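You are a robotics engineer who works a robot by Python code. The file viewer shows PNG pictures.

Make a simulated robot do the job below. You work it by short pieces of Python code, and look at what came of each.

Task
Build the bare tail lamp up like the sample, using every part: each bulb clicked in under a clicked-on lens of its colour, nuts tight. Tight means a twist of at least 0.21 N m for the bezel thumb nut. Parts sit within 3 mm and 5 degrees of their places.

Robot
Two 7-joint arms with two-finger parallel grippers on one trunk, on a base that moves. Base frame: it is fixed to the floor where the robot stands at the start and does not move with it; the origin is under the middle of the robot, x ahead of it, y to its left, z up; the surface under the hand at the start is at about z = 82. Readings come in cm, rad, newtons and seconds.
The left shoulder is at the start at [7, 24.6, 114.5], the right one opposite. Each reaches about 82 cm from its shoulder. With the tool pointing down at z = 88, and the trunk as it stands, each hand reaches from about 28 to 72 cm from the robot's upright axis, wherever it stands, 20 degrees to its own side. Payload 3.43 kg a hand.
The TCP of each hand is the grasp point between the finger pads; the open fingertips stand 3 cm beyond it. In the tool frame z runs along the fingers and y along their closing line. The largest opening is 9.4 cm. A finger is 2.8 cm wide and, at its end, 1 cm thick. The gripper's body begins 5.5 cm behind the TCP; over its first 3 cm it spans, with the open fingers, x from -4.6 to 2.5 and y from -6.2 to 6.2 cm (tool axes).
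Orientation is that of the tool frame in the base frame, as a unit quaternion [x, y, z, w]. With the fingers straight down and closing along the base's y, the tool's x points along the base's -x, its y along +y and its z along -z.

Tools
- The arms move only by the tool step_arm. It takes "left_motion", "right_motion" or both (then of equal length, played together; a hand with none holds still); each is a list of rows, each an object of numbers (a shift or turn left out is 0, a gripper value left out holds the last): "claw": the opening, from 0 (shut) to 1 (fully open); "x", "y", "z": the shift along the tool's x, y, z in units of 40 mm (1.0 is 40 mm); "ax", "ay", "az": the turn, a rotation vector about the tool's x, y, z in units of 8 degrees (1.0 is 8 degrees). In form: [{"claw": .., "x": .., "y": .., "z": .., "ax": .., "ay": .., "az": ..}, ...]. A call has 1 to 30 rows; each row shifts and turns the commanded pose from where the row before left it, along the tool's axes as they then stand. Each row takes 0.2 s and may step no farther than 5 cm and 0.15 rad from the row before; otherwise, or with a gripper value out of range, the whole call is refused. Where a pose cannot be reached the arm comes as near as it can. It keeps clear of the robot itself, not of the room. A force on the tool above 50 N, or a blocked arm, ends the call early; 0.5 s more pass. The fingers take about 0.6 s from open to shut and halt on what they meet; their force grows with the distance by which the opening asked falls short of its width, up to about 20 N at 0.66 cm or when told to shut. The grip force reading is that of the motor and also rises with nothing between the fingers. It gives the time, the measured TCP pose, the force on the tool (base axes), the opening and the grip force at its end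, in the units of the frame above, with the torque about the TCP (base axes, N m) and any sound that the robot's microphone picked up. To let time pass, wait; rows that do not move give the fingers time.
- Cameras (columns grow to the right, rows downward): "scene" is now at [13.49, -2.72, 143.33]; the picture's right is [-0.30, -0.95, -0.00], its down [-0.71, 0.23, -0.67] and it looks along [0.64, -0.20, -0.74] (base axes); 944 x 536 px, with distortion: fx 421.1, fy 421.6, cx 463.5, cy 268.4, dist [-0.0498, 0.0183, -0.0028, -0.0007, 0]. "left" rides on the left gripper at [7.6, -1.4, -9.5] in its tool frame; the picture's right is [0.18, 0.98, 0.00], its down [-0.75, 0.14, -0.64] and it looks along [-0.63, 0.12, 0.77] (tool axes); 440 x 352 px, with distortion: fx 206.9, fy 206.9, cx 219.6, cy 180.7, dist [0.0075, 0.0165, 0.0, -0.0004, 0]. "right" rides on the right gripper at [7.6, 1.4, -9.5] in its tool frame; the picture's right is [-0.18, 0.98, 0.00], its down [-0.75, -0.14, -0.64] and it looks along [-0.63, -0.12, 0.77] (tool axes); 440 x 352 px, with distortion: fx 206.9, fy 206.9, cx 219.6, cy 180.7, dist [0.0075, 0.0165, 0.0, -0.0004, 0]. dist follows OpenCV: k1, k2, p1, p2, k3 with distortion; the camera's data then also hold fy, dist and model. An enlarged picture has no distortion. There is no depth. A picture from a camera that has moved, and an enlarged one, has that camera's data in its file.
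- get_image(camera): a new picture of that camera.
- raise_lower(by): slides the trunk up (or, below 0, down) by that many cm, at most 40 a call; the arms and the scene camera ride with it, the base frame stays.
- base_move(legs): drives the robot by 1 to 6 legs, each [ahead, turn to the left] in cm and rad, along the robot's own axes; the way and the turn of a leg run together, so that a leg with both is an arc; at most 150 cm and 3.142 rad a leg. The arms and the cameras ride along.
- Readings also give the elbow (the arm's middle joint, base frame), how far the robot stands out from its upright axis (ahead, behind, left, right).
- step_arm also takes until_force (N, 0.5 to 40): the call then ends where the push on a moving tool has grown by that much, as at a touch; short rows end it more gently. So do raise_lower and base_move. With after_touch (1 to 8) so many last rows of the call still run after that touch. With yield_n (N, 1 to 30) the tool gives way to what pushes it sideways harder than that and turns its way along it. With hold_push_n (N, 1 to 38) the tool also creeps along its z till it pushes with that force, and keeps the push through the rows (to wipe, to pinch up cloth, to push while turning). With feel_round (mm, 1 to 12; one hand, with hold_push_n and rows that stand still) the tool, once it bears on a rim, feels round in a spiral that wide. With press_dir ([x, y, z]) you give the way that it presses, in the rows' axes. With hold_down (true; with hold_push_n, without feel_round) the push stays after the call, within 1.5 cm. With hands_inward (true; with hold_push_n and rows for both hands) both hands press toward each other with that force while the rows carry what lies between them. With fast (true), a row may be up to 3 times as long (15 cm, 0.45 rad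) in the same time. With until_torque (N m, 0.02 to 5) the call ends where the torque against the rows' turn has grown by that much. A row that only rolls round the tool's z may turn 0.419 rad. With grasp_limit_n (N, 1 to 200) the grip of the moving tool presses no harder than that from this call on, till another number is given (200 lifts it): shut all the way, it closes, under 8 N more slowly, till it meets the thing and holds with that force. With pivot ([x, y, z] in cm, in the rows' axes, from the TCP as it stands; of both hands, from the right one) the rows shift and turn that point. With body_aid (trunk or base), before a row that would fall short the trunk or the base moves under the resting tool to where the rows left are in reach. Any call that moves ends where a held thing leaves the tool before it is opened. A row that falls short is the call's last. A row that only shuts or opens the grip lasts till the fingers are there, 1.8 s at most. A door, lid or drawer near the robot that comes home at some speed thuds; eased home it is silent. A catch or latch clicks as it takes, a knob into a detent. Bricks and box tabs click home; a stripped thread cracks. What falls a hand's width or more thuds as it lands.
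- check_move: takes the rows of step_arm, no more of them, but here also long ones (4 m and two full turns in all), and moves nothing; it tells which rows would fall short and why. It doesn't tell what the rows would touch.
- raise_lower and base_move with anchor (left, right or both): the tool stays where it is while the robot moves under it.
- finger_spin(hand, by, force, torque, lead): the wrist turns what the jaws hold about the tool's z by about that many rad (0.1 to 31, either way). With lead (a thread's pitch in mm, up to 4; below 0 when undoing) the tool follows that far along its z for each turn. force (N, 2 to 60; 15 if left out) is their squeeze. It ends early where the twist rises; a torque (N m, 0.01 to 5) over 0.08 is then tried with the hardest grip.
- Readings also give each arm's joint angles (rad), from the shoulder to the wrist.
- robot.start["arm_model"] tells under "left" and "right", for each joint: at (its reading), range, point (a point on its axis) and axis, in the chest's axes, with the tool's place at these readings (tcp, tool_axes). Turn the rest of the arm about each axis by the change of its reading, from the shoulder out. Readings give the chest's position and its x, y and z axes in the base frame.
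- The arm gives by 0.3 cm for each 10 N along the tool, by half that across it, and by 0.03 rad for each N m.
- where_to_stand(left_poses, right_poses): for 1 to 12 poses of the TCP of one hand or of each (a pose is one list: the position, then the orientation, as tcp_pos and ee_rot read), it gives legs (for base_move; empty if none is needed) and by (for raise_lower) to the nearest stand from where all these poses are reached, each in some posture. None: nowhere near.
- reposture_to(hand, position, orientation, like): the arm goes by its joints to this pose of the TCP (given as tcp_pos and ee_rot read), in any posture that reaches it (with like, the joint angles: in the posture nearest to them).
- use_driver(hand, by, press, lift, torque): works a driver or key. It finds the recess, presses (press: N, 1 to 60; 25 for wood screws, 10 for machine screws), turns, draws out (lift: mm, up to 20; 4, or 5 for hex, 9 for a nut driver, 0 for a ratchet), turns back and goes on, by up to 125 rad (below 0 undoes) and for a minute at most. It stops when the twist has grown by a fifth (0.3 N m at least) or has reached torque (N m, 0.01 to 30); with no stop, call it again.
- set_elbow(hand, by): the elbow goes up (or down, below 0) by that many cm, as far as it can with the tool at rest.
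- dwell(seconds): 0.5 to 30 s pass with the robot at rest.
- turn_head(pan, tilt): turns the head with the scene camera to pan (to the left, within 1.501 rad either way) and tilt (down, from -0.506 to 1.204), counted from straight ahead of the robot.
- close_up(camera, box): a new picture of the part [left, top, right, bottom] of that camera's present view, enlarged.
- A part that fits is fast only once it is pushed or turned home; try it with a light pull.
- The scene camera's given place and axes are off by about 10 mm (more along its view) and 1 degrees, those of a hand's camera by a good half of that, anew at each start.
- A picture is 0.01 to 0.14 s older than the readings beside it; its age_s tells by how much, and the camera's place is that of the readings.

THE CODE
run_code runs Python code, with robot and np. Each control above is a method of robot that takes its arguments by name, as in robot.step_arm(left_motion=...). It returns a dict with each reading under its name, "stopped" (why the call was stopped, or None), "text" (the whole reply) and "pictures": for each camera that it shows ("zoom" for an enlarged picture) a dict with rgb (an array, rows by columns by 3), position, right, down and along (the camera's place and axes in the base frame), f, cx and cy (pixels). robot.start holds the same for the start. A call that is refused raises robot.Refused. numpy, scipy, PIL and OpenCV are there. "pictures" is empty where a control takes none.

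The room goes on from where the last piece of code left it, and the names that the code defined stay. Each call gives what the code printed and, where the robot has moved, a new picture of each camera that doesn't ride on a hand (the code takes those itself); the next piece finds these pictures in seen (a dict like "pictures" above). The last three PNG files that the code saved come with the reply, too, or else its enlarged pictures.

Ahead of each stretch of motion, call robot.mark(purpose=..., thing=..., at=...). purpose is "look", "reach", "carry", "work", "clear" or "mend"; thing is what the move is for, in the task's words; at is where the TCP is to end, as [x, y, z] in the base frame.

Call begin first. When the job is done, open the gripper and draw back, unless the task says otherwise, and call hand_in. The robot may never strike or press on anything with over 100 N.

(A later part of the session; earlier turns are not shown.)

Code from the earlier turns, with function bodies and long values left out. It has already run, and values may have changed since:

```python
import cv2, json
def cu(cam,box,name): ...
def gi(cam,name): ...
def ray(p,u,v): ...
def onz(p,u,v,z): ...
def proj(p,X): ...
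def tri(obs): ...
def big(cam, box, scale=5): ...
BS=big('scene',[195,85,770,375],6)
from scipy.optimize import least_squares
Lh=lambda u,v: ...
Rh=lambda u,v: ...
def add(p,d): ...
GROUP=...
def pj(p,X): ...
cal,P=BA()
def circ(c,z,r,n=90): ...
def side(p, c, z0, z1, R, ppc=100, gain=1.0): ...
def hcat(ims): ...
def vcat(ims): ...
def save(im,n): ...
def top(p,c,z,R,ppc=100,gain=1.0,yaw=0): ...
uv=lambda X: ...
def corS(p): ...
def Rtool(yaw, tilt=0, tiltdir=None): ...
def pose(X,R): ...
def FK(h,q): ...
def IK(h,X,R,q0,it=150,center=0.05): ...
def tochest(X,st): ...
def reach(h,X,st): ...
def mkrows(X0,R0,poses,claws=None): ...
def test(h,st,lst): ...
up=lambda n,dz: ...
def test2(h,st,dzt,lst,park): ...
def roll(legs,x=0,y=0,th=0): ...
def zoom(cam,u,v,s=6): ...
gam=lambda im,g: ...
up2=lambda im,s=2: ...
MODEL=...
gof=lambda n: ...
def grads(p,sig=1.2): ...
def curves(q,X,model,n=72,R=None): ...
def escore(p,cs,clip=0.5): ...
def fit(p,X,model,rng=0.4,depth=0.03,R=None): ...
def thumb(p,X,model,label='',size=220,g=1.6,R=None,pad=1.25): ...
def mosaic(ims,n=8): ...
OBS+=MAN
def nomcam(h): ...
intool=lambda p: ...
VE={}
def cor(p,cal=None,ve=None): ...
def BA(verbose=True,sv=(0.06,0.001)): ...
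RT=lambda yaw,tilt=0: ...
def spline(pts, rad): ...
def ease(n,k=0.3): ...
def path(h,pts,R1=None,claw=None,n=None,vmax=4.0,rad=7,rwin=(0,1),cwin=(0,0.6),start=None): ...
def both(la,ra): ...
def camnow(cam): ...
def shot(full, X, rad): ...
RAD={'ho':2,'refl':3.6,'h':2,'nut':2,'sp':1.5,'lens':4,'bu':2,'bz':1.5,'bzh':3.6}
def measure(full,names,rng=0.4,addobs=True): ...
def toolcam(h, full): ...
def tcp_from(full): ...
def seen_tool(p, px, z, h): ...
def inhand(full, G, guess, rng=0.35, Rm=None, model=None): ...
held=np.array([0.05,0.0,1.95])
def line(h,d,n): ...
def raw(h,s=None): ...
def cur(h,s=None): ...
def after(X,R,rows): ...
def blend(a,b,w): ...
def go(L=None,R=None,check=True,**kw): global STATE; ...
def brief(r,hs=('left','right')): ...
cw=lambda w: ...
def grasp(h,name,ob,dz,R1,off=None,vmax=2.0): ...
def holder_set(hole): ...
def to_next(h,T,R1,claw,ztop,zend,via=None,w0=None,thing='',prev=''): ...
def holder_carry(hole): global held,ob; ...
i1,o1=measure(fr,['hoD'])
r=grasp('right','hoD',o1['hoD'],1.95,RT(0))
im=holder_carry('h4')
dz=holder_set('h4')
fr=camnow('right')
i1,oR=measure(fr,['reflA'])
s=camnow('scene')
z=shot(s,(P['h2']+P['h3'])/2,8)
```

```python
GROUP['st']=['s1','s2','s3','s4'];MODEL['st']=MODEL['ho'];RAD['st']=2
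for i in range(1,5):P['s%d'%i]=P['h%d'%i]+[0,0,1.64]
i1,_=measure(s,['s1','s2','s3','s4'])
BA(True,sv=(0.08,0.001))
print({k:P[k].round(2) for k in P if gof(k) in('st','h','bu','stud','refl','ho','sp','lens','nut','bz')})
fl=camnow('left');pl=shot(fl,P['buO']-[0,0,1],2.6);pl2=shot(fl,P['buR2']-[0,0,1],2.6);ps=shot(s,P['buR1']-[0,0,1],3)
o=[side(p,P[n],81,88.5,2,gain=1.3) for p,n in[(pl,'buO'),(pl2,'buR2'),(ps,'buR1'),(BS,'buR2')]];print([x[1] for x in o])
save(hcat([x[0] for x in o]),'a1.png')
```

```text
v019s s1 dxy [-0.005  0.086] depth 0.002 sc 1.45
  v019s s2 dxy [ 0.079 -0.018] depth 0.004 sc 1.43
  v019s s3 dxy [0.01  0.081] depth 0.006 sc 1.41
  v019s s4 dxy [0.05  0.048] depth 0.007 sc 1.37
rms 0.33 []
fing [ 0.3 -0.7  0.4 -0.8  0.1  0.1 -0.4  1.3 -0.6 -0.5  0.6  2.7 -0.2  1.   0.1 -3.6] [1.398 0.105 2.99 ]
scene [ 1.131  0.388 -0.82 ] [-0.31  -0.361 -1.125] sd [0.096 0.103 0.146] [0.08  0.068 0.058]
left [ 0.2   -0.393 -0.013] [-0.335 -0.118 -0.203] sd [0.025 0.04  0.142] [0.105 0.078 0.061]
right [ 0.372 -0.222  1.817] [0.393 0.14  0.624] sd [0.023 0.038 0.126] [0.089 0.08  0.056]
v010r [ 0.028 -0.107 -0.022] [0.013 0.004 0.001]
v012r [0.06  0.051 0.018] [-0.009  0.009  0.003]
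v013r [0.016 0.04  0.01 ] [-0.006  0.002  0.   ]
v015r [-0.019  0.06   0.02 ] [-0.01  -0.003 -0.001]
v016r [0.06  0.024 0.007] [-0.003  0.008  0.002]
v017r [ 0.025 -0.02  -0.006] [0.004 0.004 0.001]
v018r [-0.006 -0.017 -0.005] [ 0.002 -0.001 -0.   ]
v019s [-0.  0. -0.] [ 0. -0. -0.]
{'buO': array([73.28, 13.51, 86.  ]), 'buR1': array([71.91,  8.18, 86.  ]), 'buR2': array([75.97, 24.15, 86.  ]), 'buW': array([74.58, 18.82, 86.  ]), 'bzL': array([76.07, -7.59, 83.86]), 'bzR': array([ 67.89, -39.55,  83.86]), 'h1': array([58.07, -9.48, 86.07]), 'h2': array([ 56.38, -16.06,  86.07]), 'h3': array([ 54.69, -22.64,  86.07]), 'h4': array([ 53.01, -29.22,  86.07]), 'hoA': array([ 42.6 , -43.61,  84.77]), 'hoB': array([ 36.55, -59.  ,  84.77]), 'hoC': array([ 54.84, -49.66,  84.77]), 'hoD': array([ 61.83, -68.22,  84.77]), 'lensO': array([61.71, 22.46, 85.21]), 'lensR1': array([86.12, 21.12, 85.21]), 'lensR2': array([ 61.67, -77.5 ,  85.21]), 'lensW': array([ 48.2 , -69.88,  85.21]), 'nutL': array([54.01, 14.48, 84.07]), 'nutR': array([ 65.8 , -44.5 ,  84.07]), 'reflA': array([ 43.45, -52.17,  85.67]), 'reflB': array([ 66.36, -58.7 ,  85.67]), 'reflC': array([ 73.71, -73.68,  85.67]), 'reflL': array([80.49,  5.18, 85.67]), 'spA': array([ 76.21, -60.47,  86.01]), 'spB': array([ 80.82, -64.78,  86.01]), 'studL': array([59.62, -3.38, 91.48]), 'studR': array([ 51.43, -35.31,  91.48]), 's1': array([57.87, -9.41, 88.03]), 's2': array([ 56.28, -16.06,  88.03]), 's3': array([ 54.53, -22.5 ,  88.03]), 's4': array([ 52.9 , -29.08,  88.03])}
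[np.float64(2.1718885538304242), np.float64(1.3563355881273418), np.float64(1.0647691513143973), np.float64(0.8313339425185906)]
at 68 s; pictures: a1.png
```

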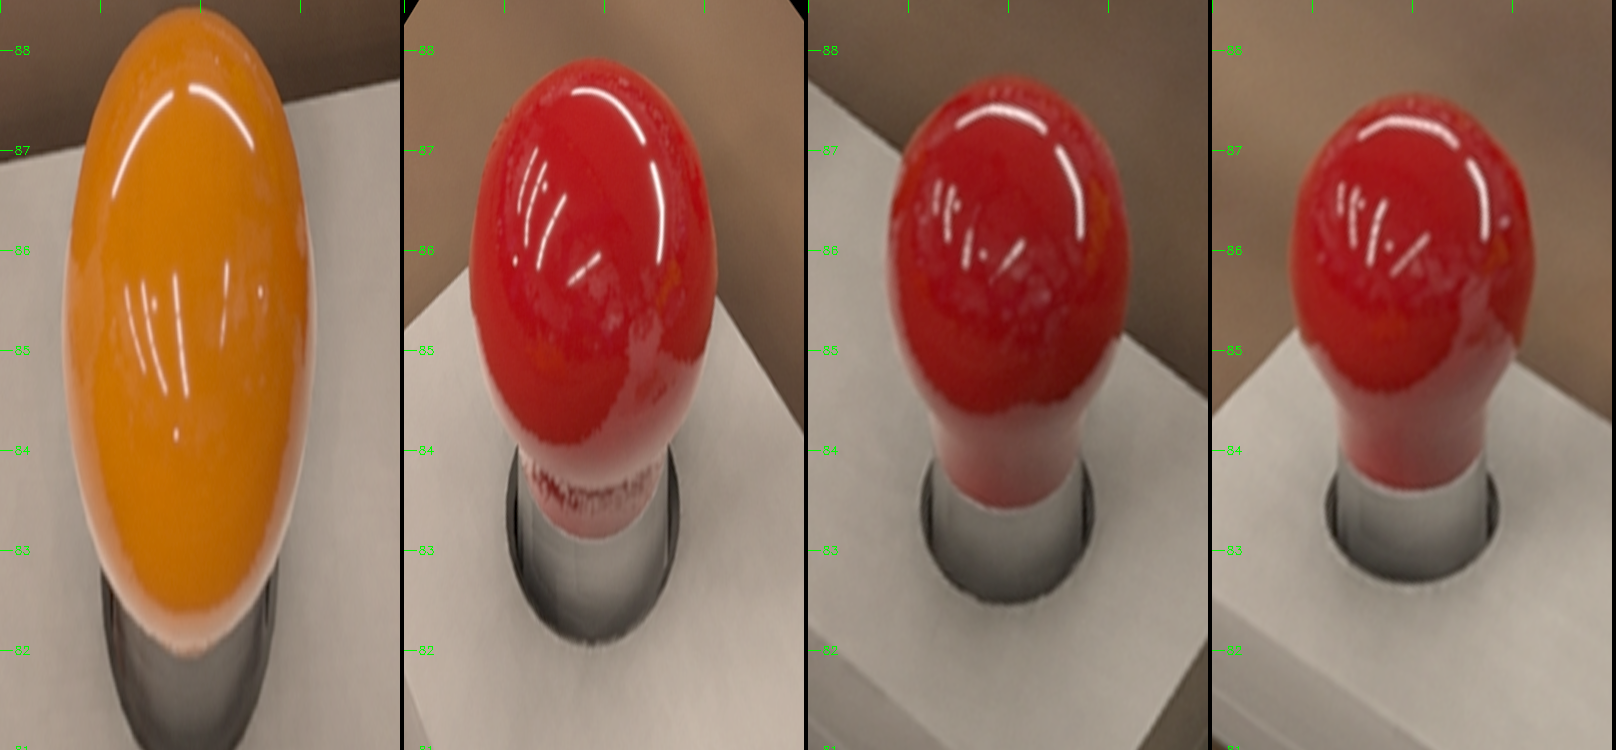

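```python
OBS=[o for o in OBS if gof(o[1])!='st']
for i in range(1,5):P['s%d'%i]=P['h%d'%i]+[0,0,1.64]
BULBR=1.21
i1,oL=measure(fl,['buO'],addobs=False)
def bulb_pick(n,ob,yaw):
    robot.mark(purpose='reach',thing='bulb',at=[*P[n][:2],88.1])
    r=grasp('left',n,ob,2.1,RT(yaw))
    assert 2.0<r['left_grip_width']<2.5
def bulb_carry(k,yaw):
    global ob,held,fl,pin
    robot.mark(purpose='carry',thing='bulb',at=[*P[k][:2],91.6])
    X=cur('left')[0]
    r=go(L=path('left',[[X[0],X[1],91.5],[X[0],X[1],99],np.r_[P[k][:2],100],np.r_[P[k][:2],97.5]],R1=RT(yaw),rwin=(0.15,0.9),rad=6))
    fl=camnow('left');i1,ob=measure(fl,[k])
    held,Xz,im,pin=inhand(fl,'bu',[0,0,2.1])
    ft=intool(fl);ft['view']=None
    pin=intool(shot(ft,np.array([0,0,3.6]),2.4));pin['view']=None
    return hcat(i1+[im])
bulb_pick('buO',oL['buO'],-15)
im=bulb_carry('s1',-25)
save(hcat([up2(fl['rgb']),vcat([im,up2(pin['rgb'])])]),'a1.png')
```

```text
v020l buO dxy [-0.028  0.132] depth -0.000 sc 1.06
t 70.0 left [73.52 13.65 88.13] yaw -15.0 z [ 0.001 -0.002] F [-0.7, 1.1, 0.3] M [0.02, 0.0, 0.02] w 2.33 gf 20.3 elb [ 48.  25. 125.]
t 73.2 left [58.03 -9.47 97.48] yaw -24.8 z [ 0.002 -0.001] F [0.8, -0.8, -0.8] M [0.0, -0.01, -0.01] w 2.33 gf 19.6 elb [ 43.  14. 135.]
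  v021l s1 dxy [-0.099  0.276] depth 0.002 sc 1.37
  in hand: by size [0.329 0.04  2.18 ] by height [0.382 0.031 2.1  ] sc 0.51
at 73 s; pictures: scene, a1.png
```

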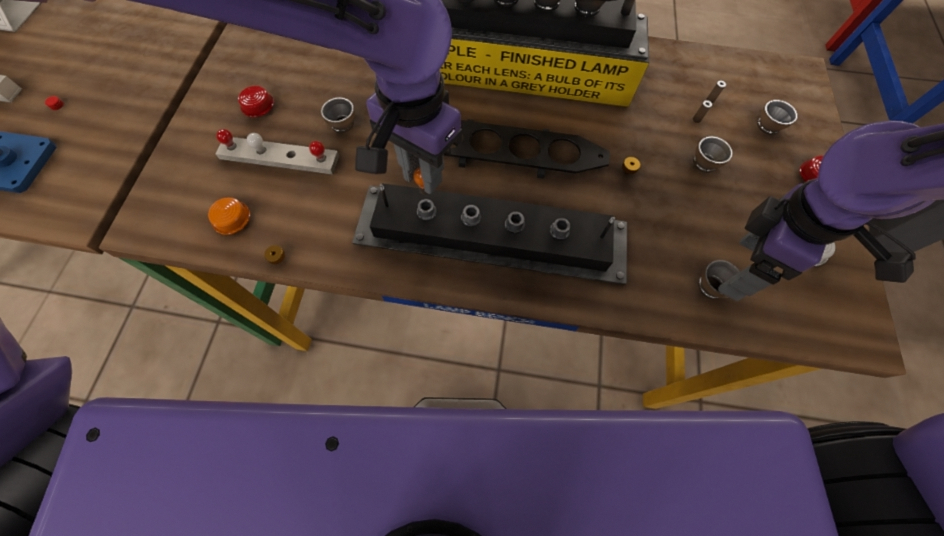

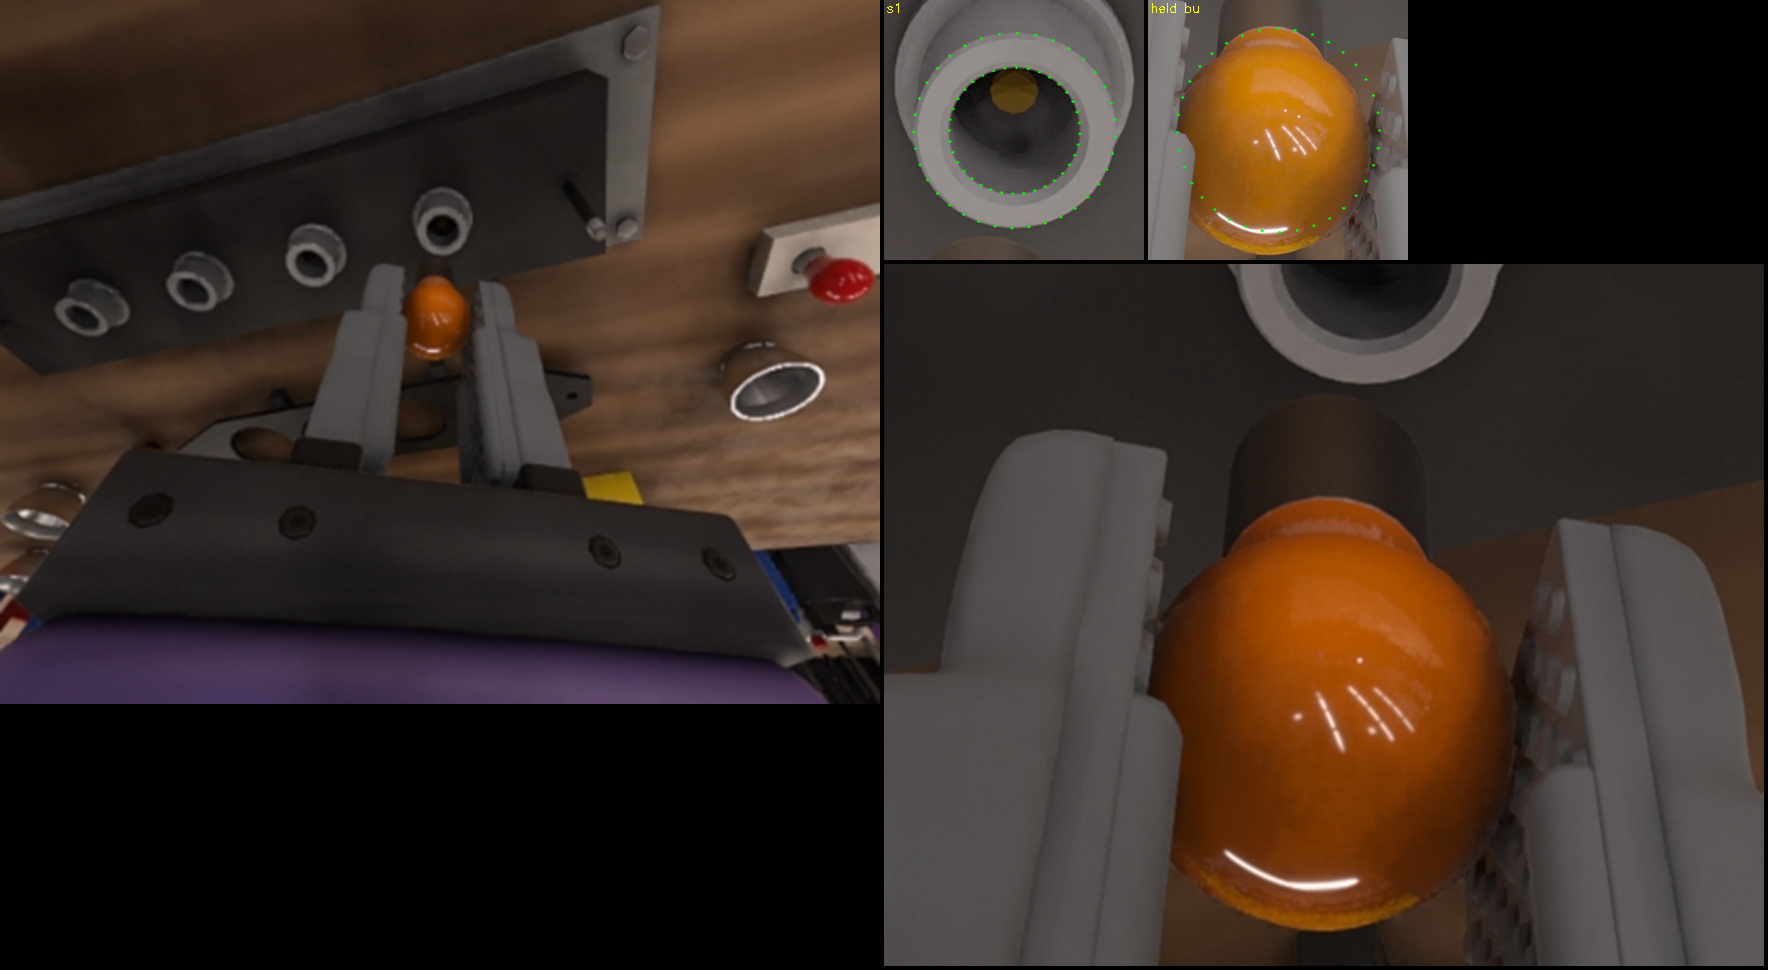

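```python
def pdist(c,pts):
    out=[]
    for p in pts:
        d=np.linalg.norm(c-p,axis=1);i=int(np.argmin(d));t=c[(i+1)%len(c)]-c[i-1];t/=np.linalg.norm(t);e=p-c[i];out.append(e[0]*t[1]-e[1]*t[0])
    return np.array(out)
cv_=lambda L:(np.array(L,float)-[884,264]-0.5)/2
sp_=cv_([(1340,930),(1250,912),(1420,912),(1190,870),(1200,590),(1228,560),(1450,572),(1490,630),(1512,720)])
r1_=cv_([(1325,497),(1260,515),(1390,512),(1228,555),(1428,555)]);r2_=cv_([(1330,396),(1270,410),(1390,412),(1237,450),(1422,455)])
q=cor(pin);RM=np.diag([-1.,1,-1])
def res(x):
    X=x[:3];return np.r_[pdist(curves(q,X,'s',360)[0],sp_),pdist(curves(q,X,[(x[3],0.745)],360,RM)[0],r1_),pdist(curves(q,X,[(x[4],0.745)],360,RM)[0],r2_),(x[2]-2.1)/0.05]
s_=least_squares(res,[0.1,0,2.1,-1.8,-3.4]);print(s_.x,res(s_.x).round(1))
im=gam(up2(pin['rgb']),1.6)
for c in curves(q,s_.x[:3],'s')+curves(q,s_.x[:3],[(s_.x[3],.745),(s_.x[4],.745)],72,RM):
    for k in c: cv2.circle(im,tuple(np.round(k*2+.5).astype(int)),1,(0,255,0),-1)
i2,ob2=measure(fl,['s2','s3','s4'])
add(s,{})
sc=camnow('scene');i3,_=measure(sc,['s2','s3','s4']);pz=shot(sc,cur('left')[0]-[0,0,5],4)
BA(True,sv=(0.08,0.001));print(P['s1'],P['h1'])
save(hcat([im,gam(pz['rgb'],1.5)]),'a1.png')
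```

```text
[ 0.182 -0.028  1.942 -1.699 -3.176] [ 1.6  0.1  4.1 -0.6 -1.9  2.2  4.9  0.3 -3.1  0.6 -0.7 -0.3  0.1  0.5  0.6 -1.2 -0.1 -0.5  1.7 -3.2]
  v021l s2 dxy [-0.021  0.217] depth 0.001 sc 1.42
  v021l s3 dxy [-0.079  0.346] depth -0.006 sc 1.46
  v021l s4 dxy [-0.048  0.344] depth -0.006 sc 1.36
  v022s s2 dxy [ 0.084 -0.029] depth 0.003 sc 1.45
  v022s s3 dxy [0.018 0.07 ] depth 0.005 sc 1.42
  v022s s4 dxy [0.055 0.036] depth 0.006 sc 1.37
rms 0.33 []
fing [ 0.3 -0.8  0.4 -0.9  0.1  0.1 -0.4  1.3 -0.6 -0.4  0.5  2.7 -0.3  1.   0.  -3.5] [1.393 0.088 2.99 ]
scene [ 1.094  0.413 -0.778] [-0.32  -0.369 -1.124] sd [0.091 0.098 0.143] [0.079 0.067 0.057]
left [ 0.197 -0.4    0.041] [-0.336 -0.111 -0.208] sd [0.025 0.04  0.136] [0.104 0.077 0.06 ]
right [ 0.372 -0.229  1.864] [0.396 0.138 0.623] sd [0.023 0.037 0.121] [0.088 0.08  0.056]
v012r [0.063 0.05  0.018] [-0.009  0.01   0.003]
v013r [0.022 0.038 0.01 ] [-0.005  0.003  0.001]
v015r [-0.017  0.058  0.019] [-0.01  -0.003 -0.001]
v016r [0.067 0.024 0.007] [-0.003  0.009  0.002]
v017r [ 0.026 -0.022 -0.007] [0.004 0.004 0.001]
v018r [-0.021 -0.026 -0.008] [ 0.004 -0.003 -0.001]
v021l [-0.026  0.045  0.019] [-0.009  0.002 -0.008]
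v022s [-0.042  0.036 -0.001] [-0.019 -0.024  0.005]
[58.071 -9.29  87.568] [58.095 -9.473 86.022]
at 73 s; pictures: a1.png
```

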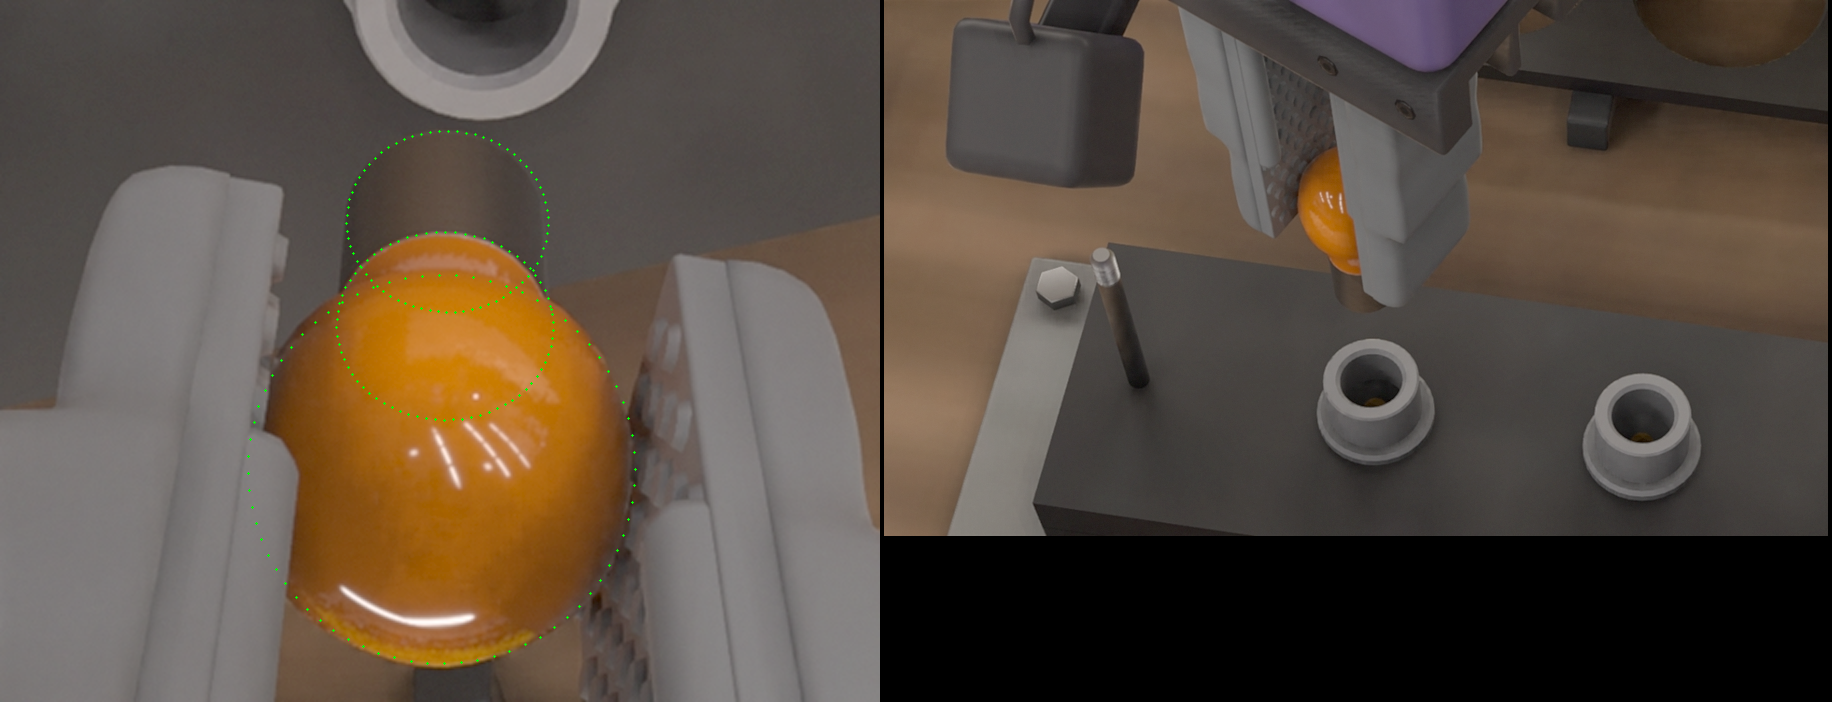

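```python
pz=shot(sc,cur('left')[0]-[0,0,7],2);i4,ob4=measure(sc,['s1'])
BA(False,sv=(0.08,0.001));print(P['s1'],P['s2'],P['s3'],P['s4'])
Xt,Rt=tcp_from(fl)
# world version of the in-hand picture
pw=dict(pin);pw.update({k:fl[k] for k in('position','right','down','along')});pw['view']=fl['view']
qw=cor(pw);qs=cor(pz)
Xb0=Xt+Rt@np.array([0.1,0,5.3])
im=gam(up2(pz['rgb']),1.8)
for c in curves(qs,Xb0,[(0,.745)]):
    for k in c: cv2.circle(im,tuple(np.round(k*2+.5).astype(int)),1,(0,255,0),-1)
save(im[200:900,550:1350],'a1.png')
```

```text
v022s s1 dxy [-0.008  0.008] depth 0.002 sc 1.43
[58.072 -9.288 87.562] [ 56.459 -15.976  87.562] [ 54.697 -22.469  87.562] [ 53.04  -29.096  87.562]
at 73 s; pictures: a1.png
```

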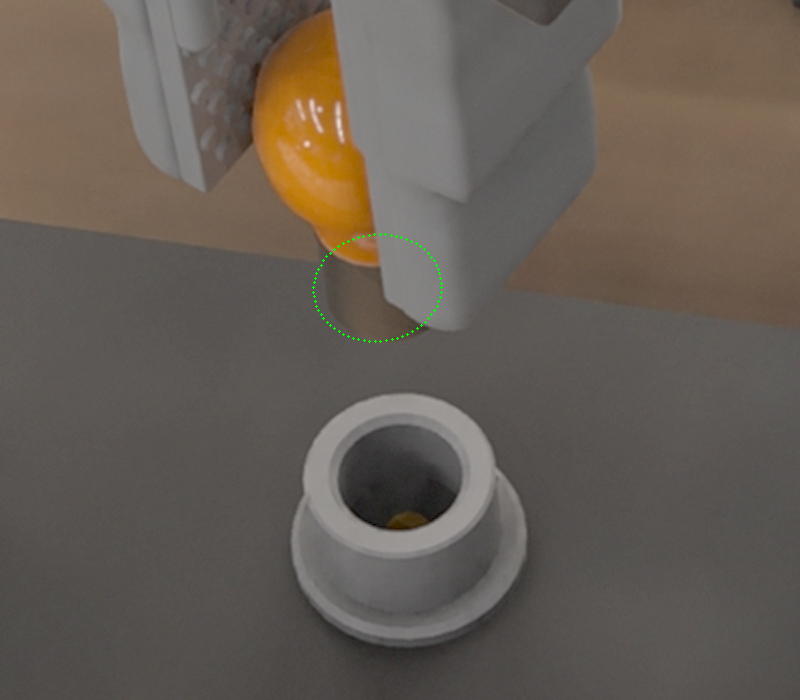

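```python
r2s=(np.array([(326,300),(340,328),(360,340),(385,344),(410,340),(425,332)],float)+[550,200]-.5)/2
def res(x): return np.r_[pdist(curves(qs,x,[(0,.745)],360)[0],r2s),pdist(curves(qw,x,[(0,.745)],360)[0],r2_)]
s_=least_squares(res,Xb0);print(s_.x,res(s_.x).round(1))
qn=cor(pw,ve={})
# into the tool frame through the camera
def w2t(X,pw):
    q=cor(pw);c=np.array([(X-q['position'])@q[k] for k in('right','down','along')]);t=cor(intool(pw),ve={});return t['position']+c[0]*t['right']+c[1]*t['down']+c[2]*t['along']
print('base in tool',w2t(s_.x,pw),'holder in tool',w2t(P['s1'],pw),'by size',w2t(fit(ob['s1'][0],P['s1'],MODEL['st'],0.1)[0],pw))
print('world offset holder-base',P['s1']-s_.x, VE[fl['view']],VE[sc['view']])
```

```text
[57.875 -9.51  91.839] [-0.3 -1.2 -1.  -0.5 -0.3  0.3  1.6 -0.  -0.   0.   0.4]
base in tool [-0.018 -0.011  5.543] holder in tool [-0.032  0.285  9.82 ] by size [-0.026  0.283  9.803]
world offset holder-base [ 0.197  0.221 -4.277] [-0.025  0.044  0.019 -0.     0.    -0.   ] [-0.041  0.036 -0.001 -0.    -0.     0.   ]
at 73 s; pictures: none, as the robot has not moved
```

```python
X,R=cur('left');base=np.array([0.0,-0.01,5.54]);T=X+R@np.array([-0.03,0.285,9.81]);R1=RT(-25);G=T-R1@base;print(X,G)
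go(L=path('left',[G+[0,0,2],G+[0,0,0.5]],R1=R1,vmax=2.0))
fl=camnow('left');i1,ob=measure(fl,['s2'],addobs=False);X,R=cur('left')
print('to go',seen_tool(ob['s2'][0],ob['s2'][3],P['s2'][2],'left')+P['s1']-P['s2']-(X+R@base))
ft=intool(fl);ft['view']=None;pin=intool(shot(ft,np.array([0,0,4.6]),2.4));pin['view']=None
sc=camnow('scene');pz=shot(sc,P['s1']+[0,0,1],2)
save(hcat([gam(up2(pin['rgb']),1.5),gam(pz['rgb'],1.5)]),'a1.png')
```

```text
[58.054 -9.477 97.492] [58.271 -9.27  93.222]
t 74.5 left [58.1  -9.23 93.67] yaw -24.8 z [ 0.002 -0.001] F [0.8, -0.4, 0.7] M [0.03, -0.01, -0.01] w 2.33 gf 20.3 elb [ 45.  14. 133.]
  v023l s2 dxy [0.084 0.02 ] depth -0.003 sc 1.43
to go [ 0.093 -0.155 -0.599]
at 74 s; pictures: scene, a1.png
```

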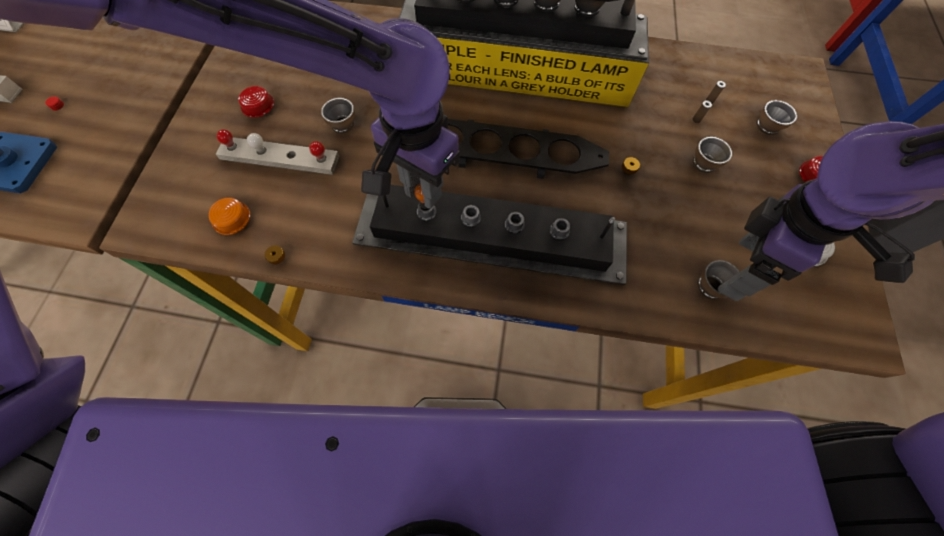

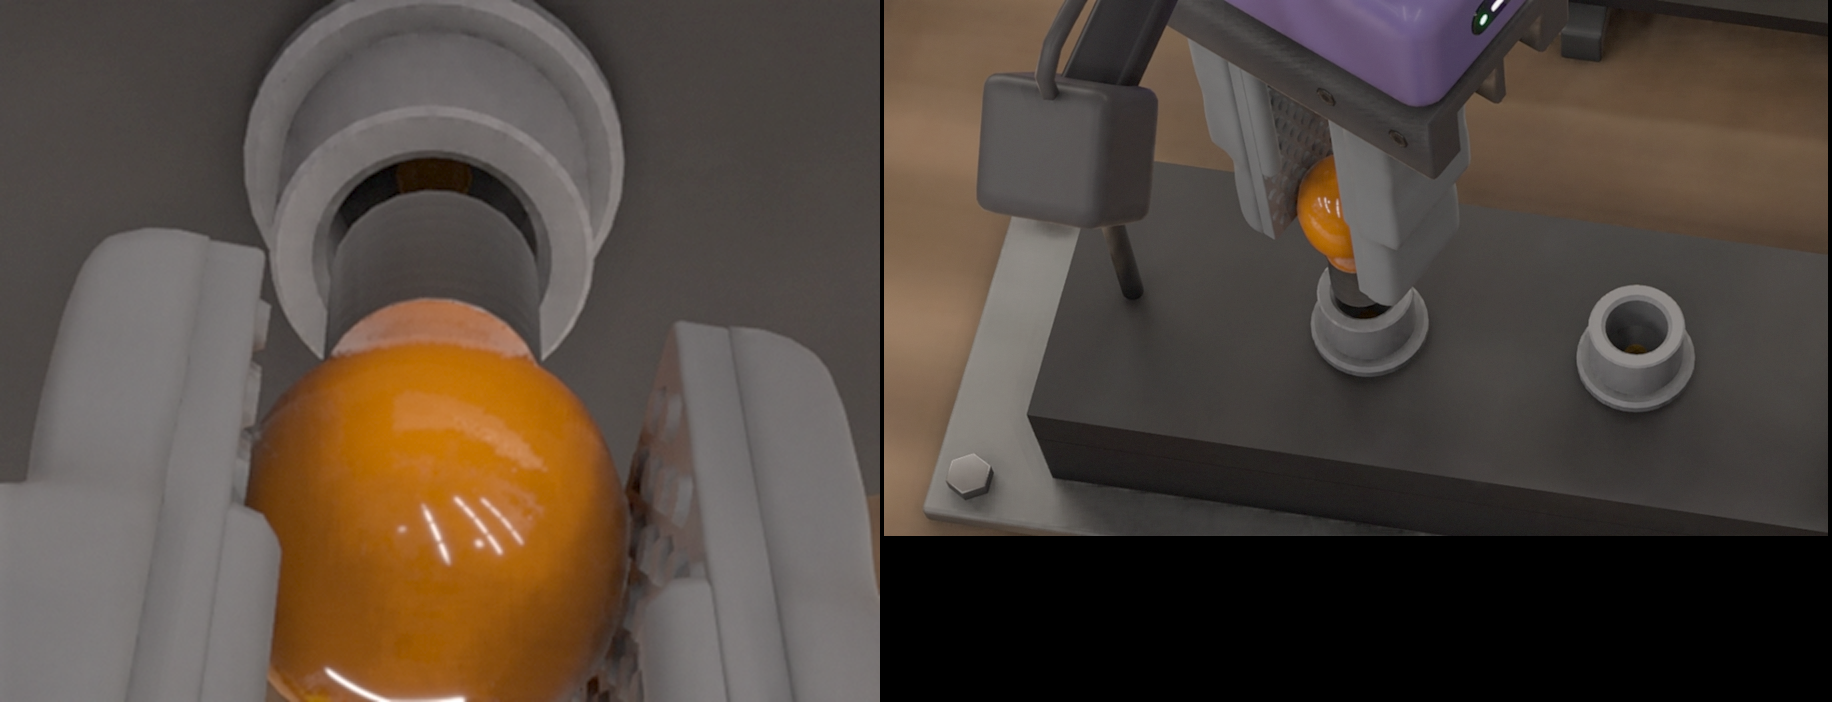

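```python
Xf,px,dd,sc_=fit(pin,np.array([0,0,6.05]),MODEL['st']+[(-1.5,1.49)],0.2,R=RM);print(Xf,dd,sc_)
d=Xf-base;print(d)
assert np.abs(d[:2]).max()<0.2
X,R=cur('left')
robot.mark(purpose='work',thing='bulb',at=[X[0],X[1],91.5])
r=go(L=line('left',R@np.r_[d[:2],0.25],1)+line('left',[0,0,-2.7],12),until_force=16)
fl=camnow('left');ft=intool(fl);ft['view']=None;pin=intool(shot(ft,np.array([0,0,3.6]),2.4));pin['view']=None
sc=camnow('scene');pz=shot(sc,P['s1']+[0,0,1],2)
save(hcat([gam(up2(pin['rgb']),1.5),gam(pz['rgb'],1.5)]),'a1.png')
```

```text
[-0.044 -0.036  5.941] -0.004570282468346171 0.7403542532111134
[-0.044 -0.026  0.401]
t 77.5 left [58.16 -9.37 91.97] yaw -24.8 z [ 0.002 -0.001] F [-2.1, 1.1, 2.8] M [-0.01, 0.02, 0.01] w 2.33 gf 20.1 elb [ 46.  13. 132.]
  >> ['heard: snap', "stopped in row 13 (left hand): the force on the tool changed by as much as was asked; the commanded pose now lies on the row's line, as far along as the tool got"]
at 78 s; pictures: scene, a1.png
```

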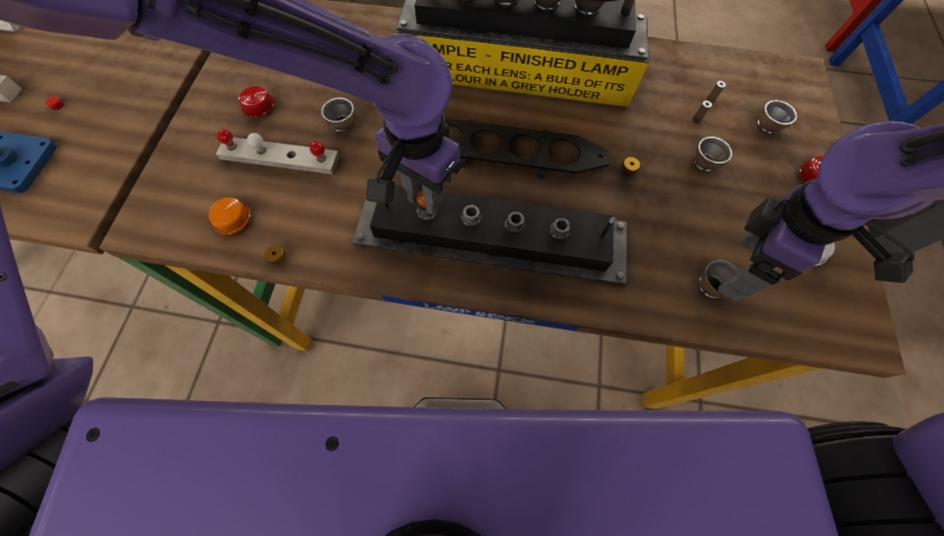

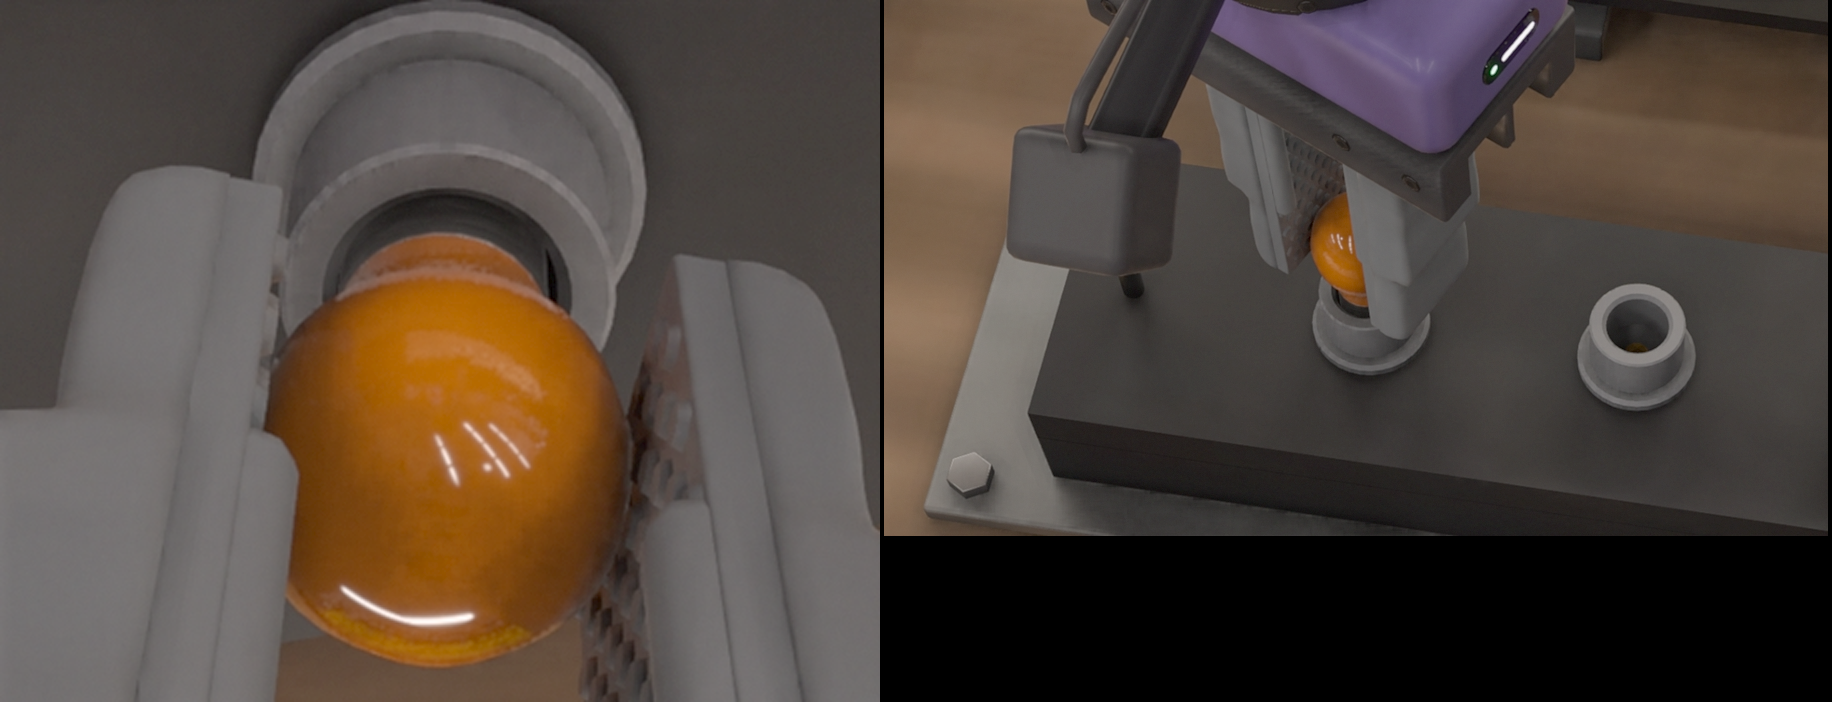

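```python
def holder_in_tool(z0):
    fl=camnow('left');ft=intool(fl);ft['view']=None;pin=intool(shot(ft,np.array([0,0,z0]),2.4));pin['view']=None
    Xf,px,dd,sc_=fit(pin,np.array([0,0,z0]),[(-0.02,1.2),(0,0.87),(-1.47,1.49)],0.25,R=RM);print('holder in tool',Xf,round(sc_,2));return Xf,pin
a,p0=holder_in_tool(4.25)
r=go(L=line('left',[0,0,0.3],2)+[{},{}],check=False)
b,p1=holder_in_tool(4.3)
save(hcat([gam(up2(p0['rgb']),1.5),gam(up2(p1['rgb']),1.5)]),'a1.png')
```

```text
holder in tool [ 0.091 -0.002  4.193] 0.58
t 78.4 left [58.16 -9.37 91.97] yaw -24.8 z [0.003 0.001] F [-1.3, 0.3, -5.8] M [0.03, -0.01, -0.03] w 2.33 gf 19.8 elb [ 45.  13. 132.]
holder in tool [ 0.072 -0.002  4.233] 0.58
at 78 s; pictures: scene, a1.png
```

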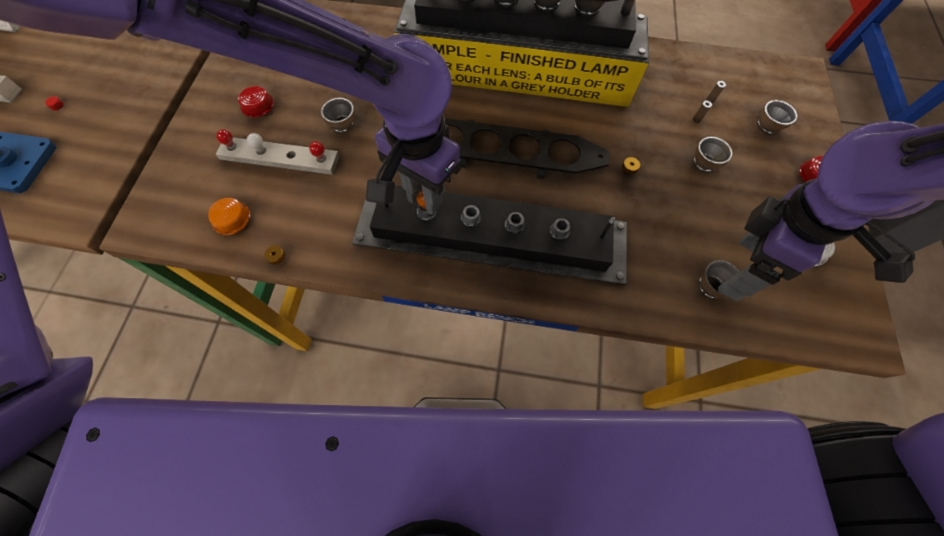

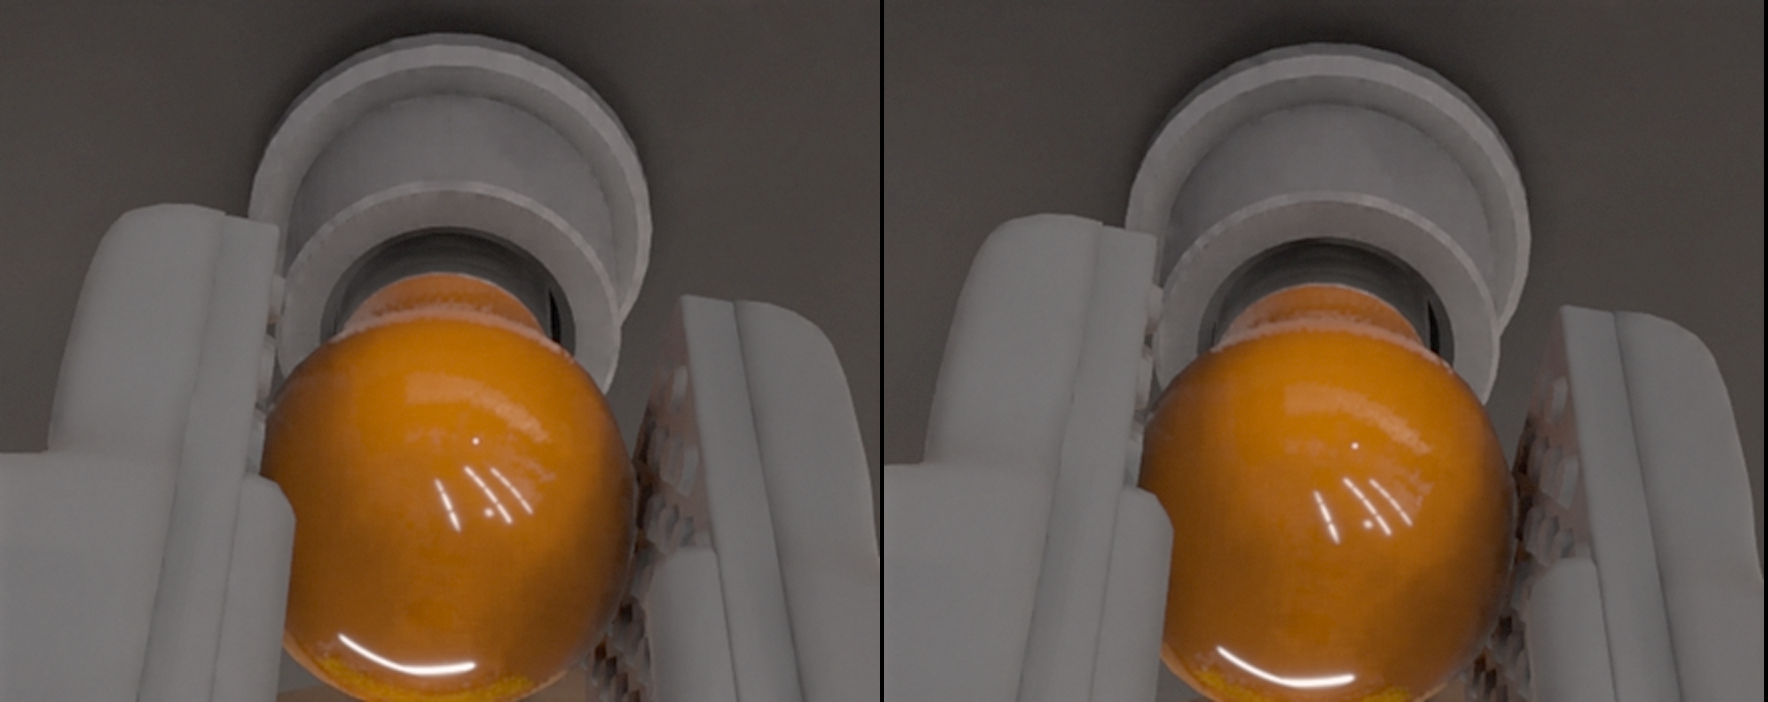

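```python
def arcfit_base(fl):
    # bottom edge of the held bulb's base, in tool axes
    ft=intool(fl);ft['view']=None;pin=intool(shot(ft,np.array([0,0,4.4]),2.0));pin['view']=None;q=cor(pin)
    t=np.radians(np.linspace(-80,60,40))
    def arc(X,r=.745): return pj(q,X+np.stack([r*np.cos(t),r*np.sin(t),0*t],1))
    def f(w):
        X=np.array([w[0],w[1],5.54]);return escore2(pin,[arc(X)],0.15)+escore2(pin,[arc(X-[0,0,1.66],.735)],0.15)
    g=np.arange(-.25,.251,.015);b=max((f([i,j]),i,j) for i in g for j in g[10:-10])
    X=np.array([b[1],b[2],5.54]);im=gam(pin['rgb'],1.7).copy()
    for k in np.r_[arc(X),arc(X-[0,0,1.66],.735)][::2]: cv2.circle(im,tuple(np.round(k).astype(int)),1,(0,255,0),-1)
    print('  base',X,round(b[0],2));return X,im
def escore2(p,cs,clip=0.5):
    gx,gy=grads(p);c=np.concatenate(cs);tg=np.concatenate([np.gradient(k,axis=0) for k in cs]);tg/=np.linalg.norm(tg,axis=1)[:,None]
    mx=c[:,0:1].astype(np.float32);my=c[:,1:2].astype(np.float32)
    a=cv2.remap(gx,mx,my,cv2.INTER_CUBIC)[:,0];b=cv2.remap(gy,mx,my,cv2.INTER_CUBIC)[:,0]
    gn=np.linalg.norm(a*tg[:,1:2]-b*tg[:,0:1],axis=1);gt=np.linalg.norm(a*tg[:,0:1]+b*tg[:,1:2],axis=1)
    return np.mean(np.log1p(np.maximum(gn-gt,0)/clip))
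def bulb_carry(k,yaw):
    global ob,base,fl,tgt
    robot.mark(purpose='carry',thing='bulb',at=[*P[k][:2],92.0])
    X=cur('left')[0]
    r=go(L=path('left',[[X[0],X[1],91.5],[X[0],X[1],99],np.r_[P[k][:2],100],np.r_[P[k][:2],97]],R1=RT(yaw),rwin=(0.15,0.9),rad=6))
    fl=camnow('left');i1,ob=measure(fl,[k]);p=ob[k][0]
    tgt=w2t(ob[k][1],p);print('  holder in tool',tgt)
    base,im=arcfit_base(fl)
    return hcat(i1+[im])
to_next('left',P['buR1'],RT(-15),4.2,97,93.5,thing='bulb',prev='bulb')
fl=camnow('left');i1,oL=measure(fl,['buR1'],addobs=False)
assert np.abs(oL['buR1'][2]-P['buR1']).max()<0.35
bulb_pick('buR1',oL['buR1'],-15)
im=bulb_carry('s2',-25)
save(hcat([up2(fl['rgb']),vcat([im,i1[0]])]),'a1.png')
```

```text
t 79.8 left [58.18 -9.39 91.97] yaw -24.8 z [0.003 0.001] F [0.6, 0.1, 0.0] M [-0.01, -0.01, -0.03] w 4.25 gf 0.2 elb [ 45.  13. 132.]
t 82.3 left [72.16  8.34 93.63] yaw -15.4 z [-0.003  0.003] F [0.3, 0.6, -0.2] M [-0.03, -0.06, 0.01] w 4.25 gf 0.1 elb [ 46.  23. 128.]
  v029l buR1 dxy [-0.079  0.181] depth -0.003 sc 1.12
t 84.1 left [72.18  8.27 88.13] yaw -15.0 z [-0.003  0.005] F [-0.1, 1.7, -0.3] M [0.03, 0.03, 0.01] w 2.33 gf 19.8 elb [ 48.  22. 126.]
t 87.5 left [ 56.31 -16.03  97.15] yaw -25.1 z [0. 0.] F [-0.4, 0.6, 0.1] M [-0.03, 0.0, 0.02] w 2.33 gf 20.3 elb [ 44.   9. 134.]
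  v030l s2 dxy [0.071 0.108] depth -0.007 sc 1.37
  holder in tool [-0.094  0.186  9.455]
  base [-0.055 -0.025  5.54 ] 2.47
at 87 s; pictures: scene, a1.png
```

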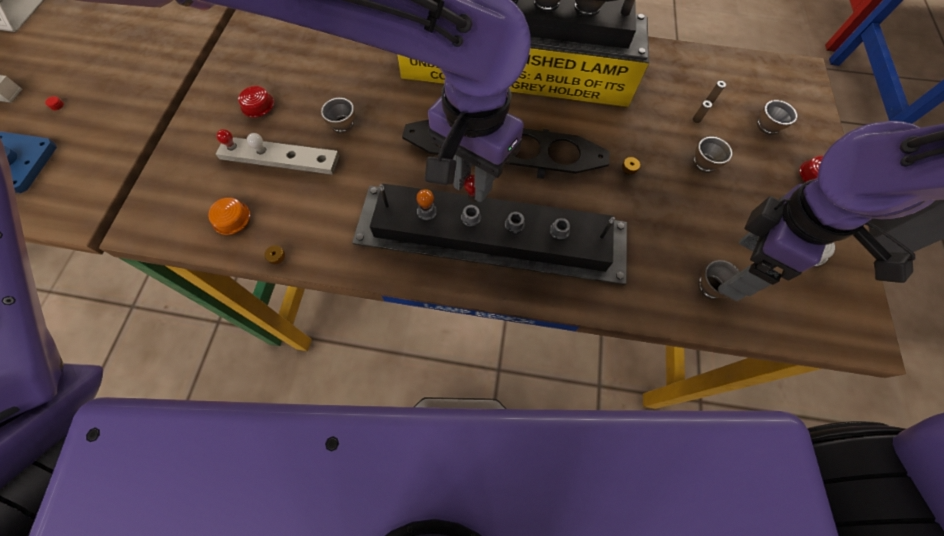

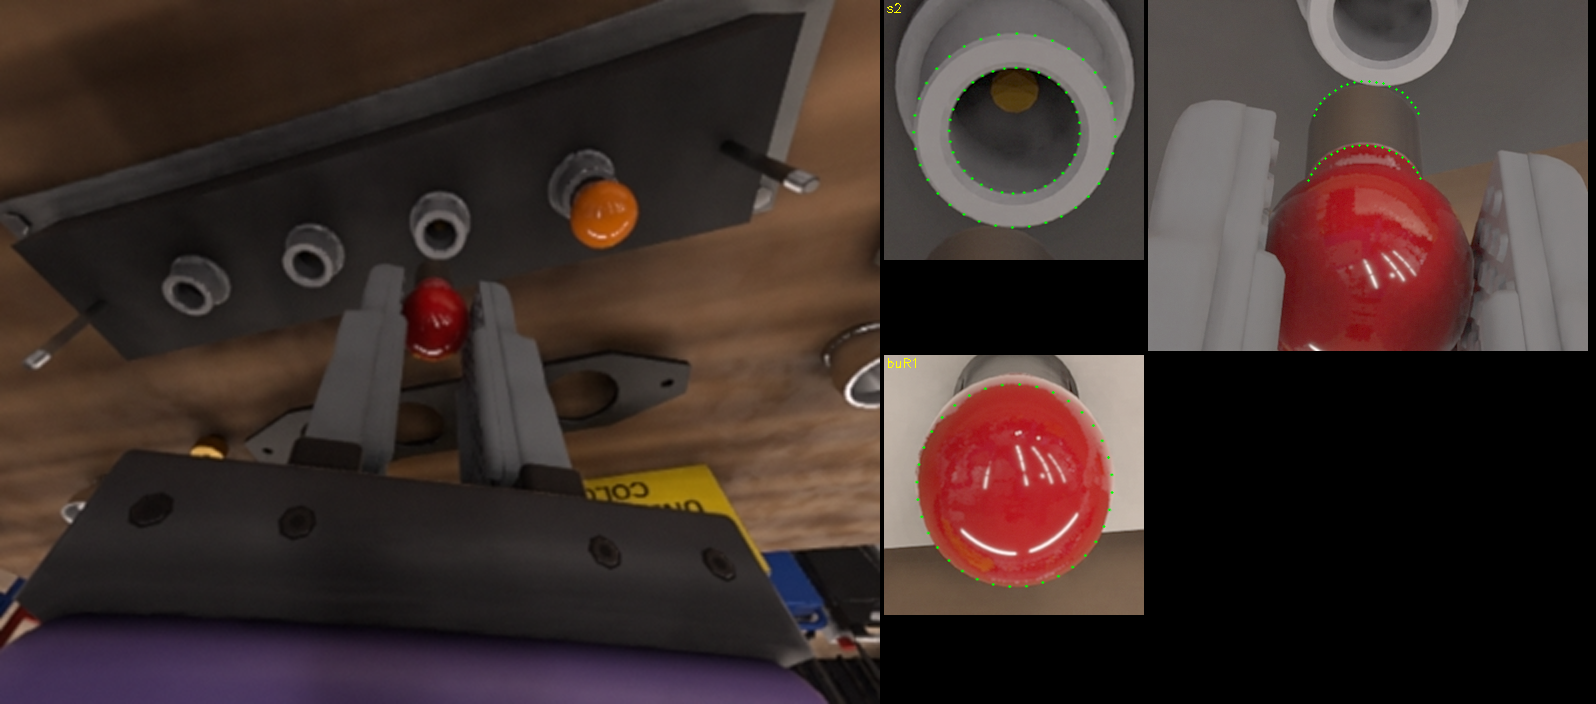

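```python
def bulb_set(yaw):
    X,R=cur('left');T=X+R@(tgt+[0.05,0,0]);R1=RT(yaw);G=T-R1@base
    go(L=path('left',[G+[0,0,2],G+[0,0,0.4]],R1=R1,vmax=2.0))
    robot.mark(purpose='work',thing='bulb',at=list(G-[0,0,1.3]))
    r=go(L=line('left',[0,0,-2.7],10),until_force=16)
    print('depth',G[2]-r['left_tcp_pos'][2])
    if 'snap' not in r['text']: return False
    r=go(L=line('left',[0,0,0.26],2)+[{},{}],check=False)
    return r['left_force'][2]<-2.5
ok=bulb_set(-25);print(ok)
a,p0=holder_in_tool(4.25);save(gam(p0['rgb'],1.5),'a1.png')
```

```text
t 88.6 left [ 56.41 -15.82  93.59] yaw -25.1 z [0. 0.] F [0.0, -0.3, -0.2] M [-0.02, -0.02, -0.01] w 2.33 gf 20.0 elb [ 45.   9. 133.]
t 91.2 left [ 56.46 -15.91  91.83] yaw -24.9 z [ 0.006 -0.002] F [-0.2, -2.1, 3.3] M [-0.07, -0.07, 0.04] w 2.33 gf 20.4 elb [ 45.   8. 132.]
  >> ['heard: snap', "stopped in row 10 (left hand): the force on the tool changed by as much as was asked; the commanded pose now lies on the row's line, as far along as the tool got"]
depth 1.3146786829596806
t 92.1 left [ 56.46 -15.91  91.84] yaw -24.9 z [ 0.006 -0.002] F [1.8, -3.0, -5.0] M [0.01, -0.13, 0.0] w 2.33 gf 19.7 elb [ 45.   8. 132.]
True
holder in tool [ 0.093 -0.05   4.071] 0.58
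at 92 s; pictures: scene, a1.png
```

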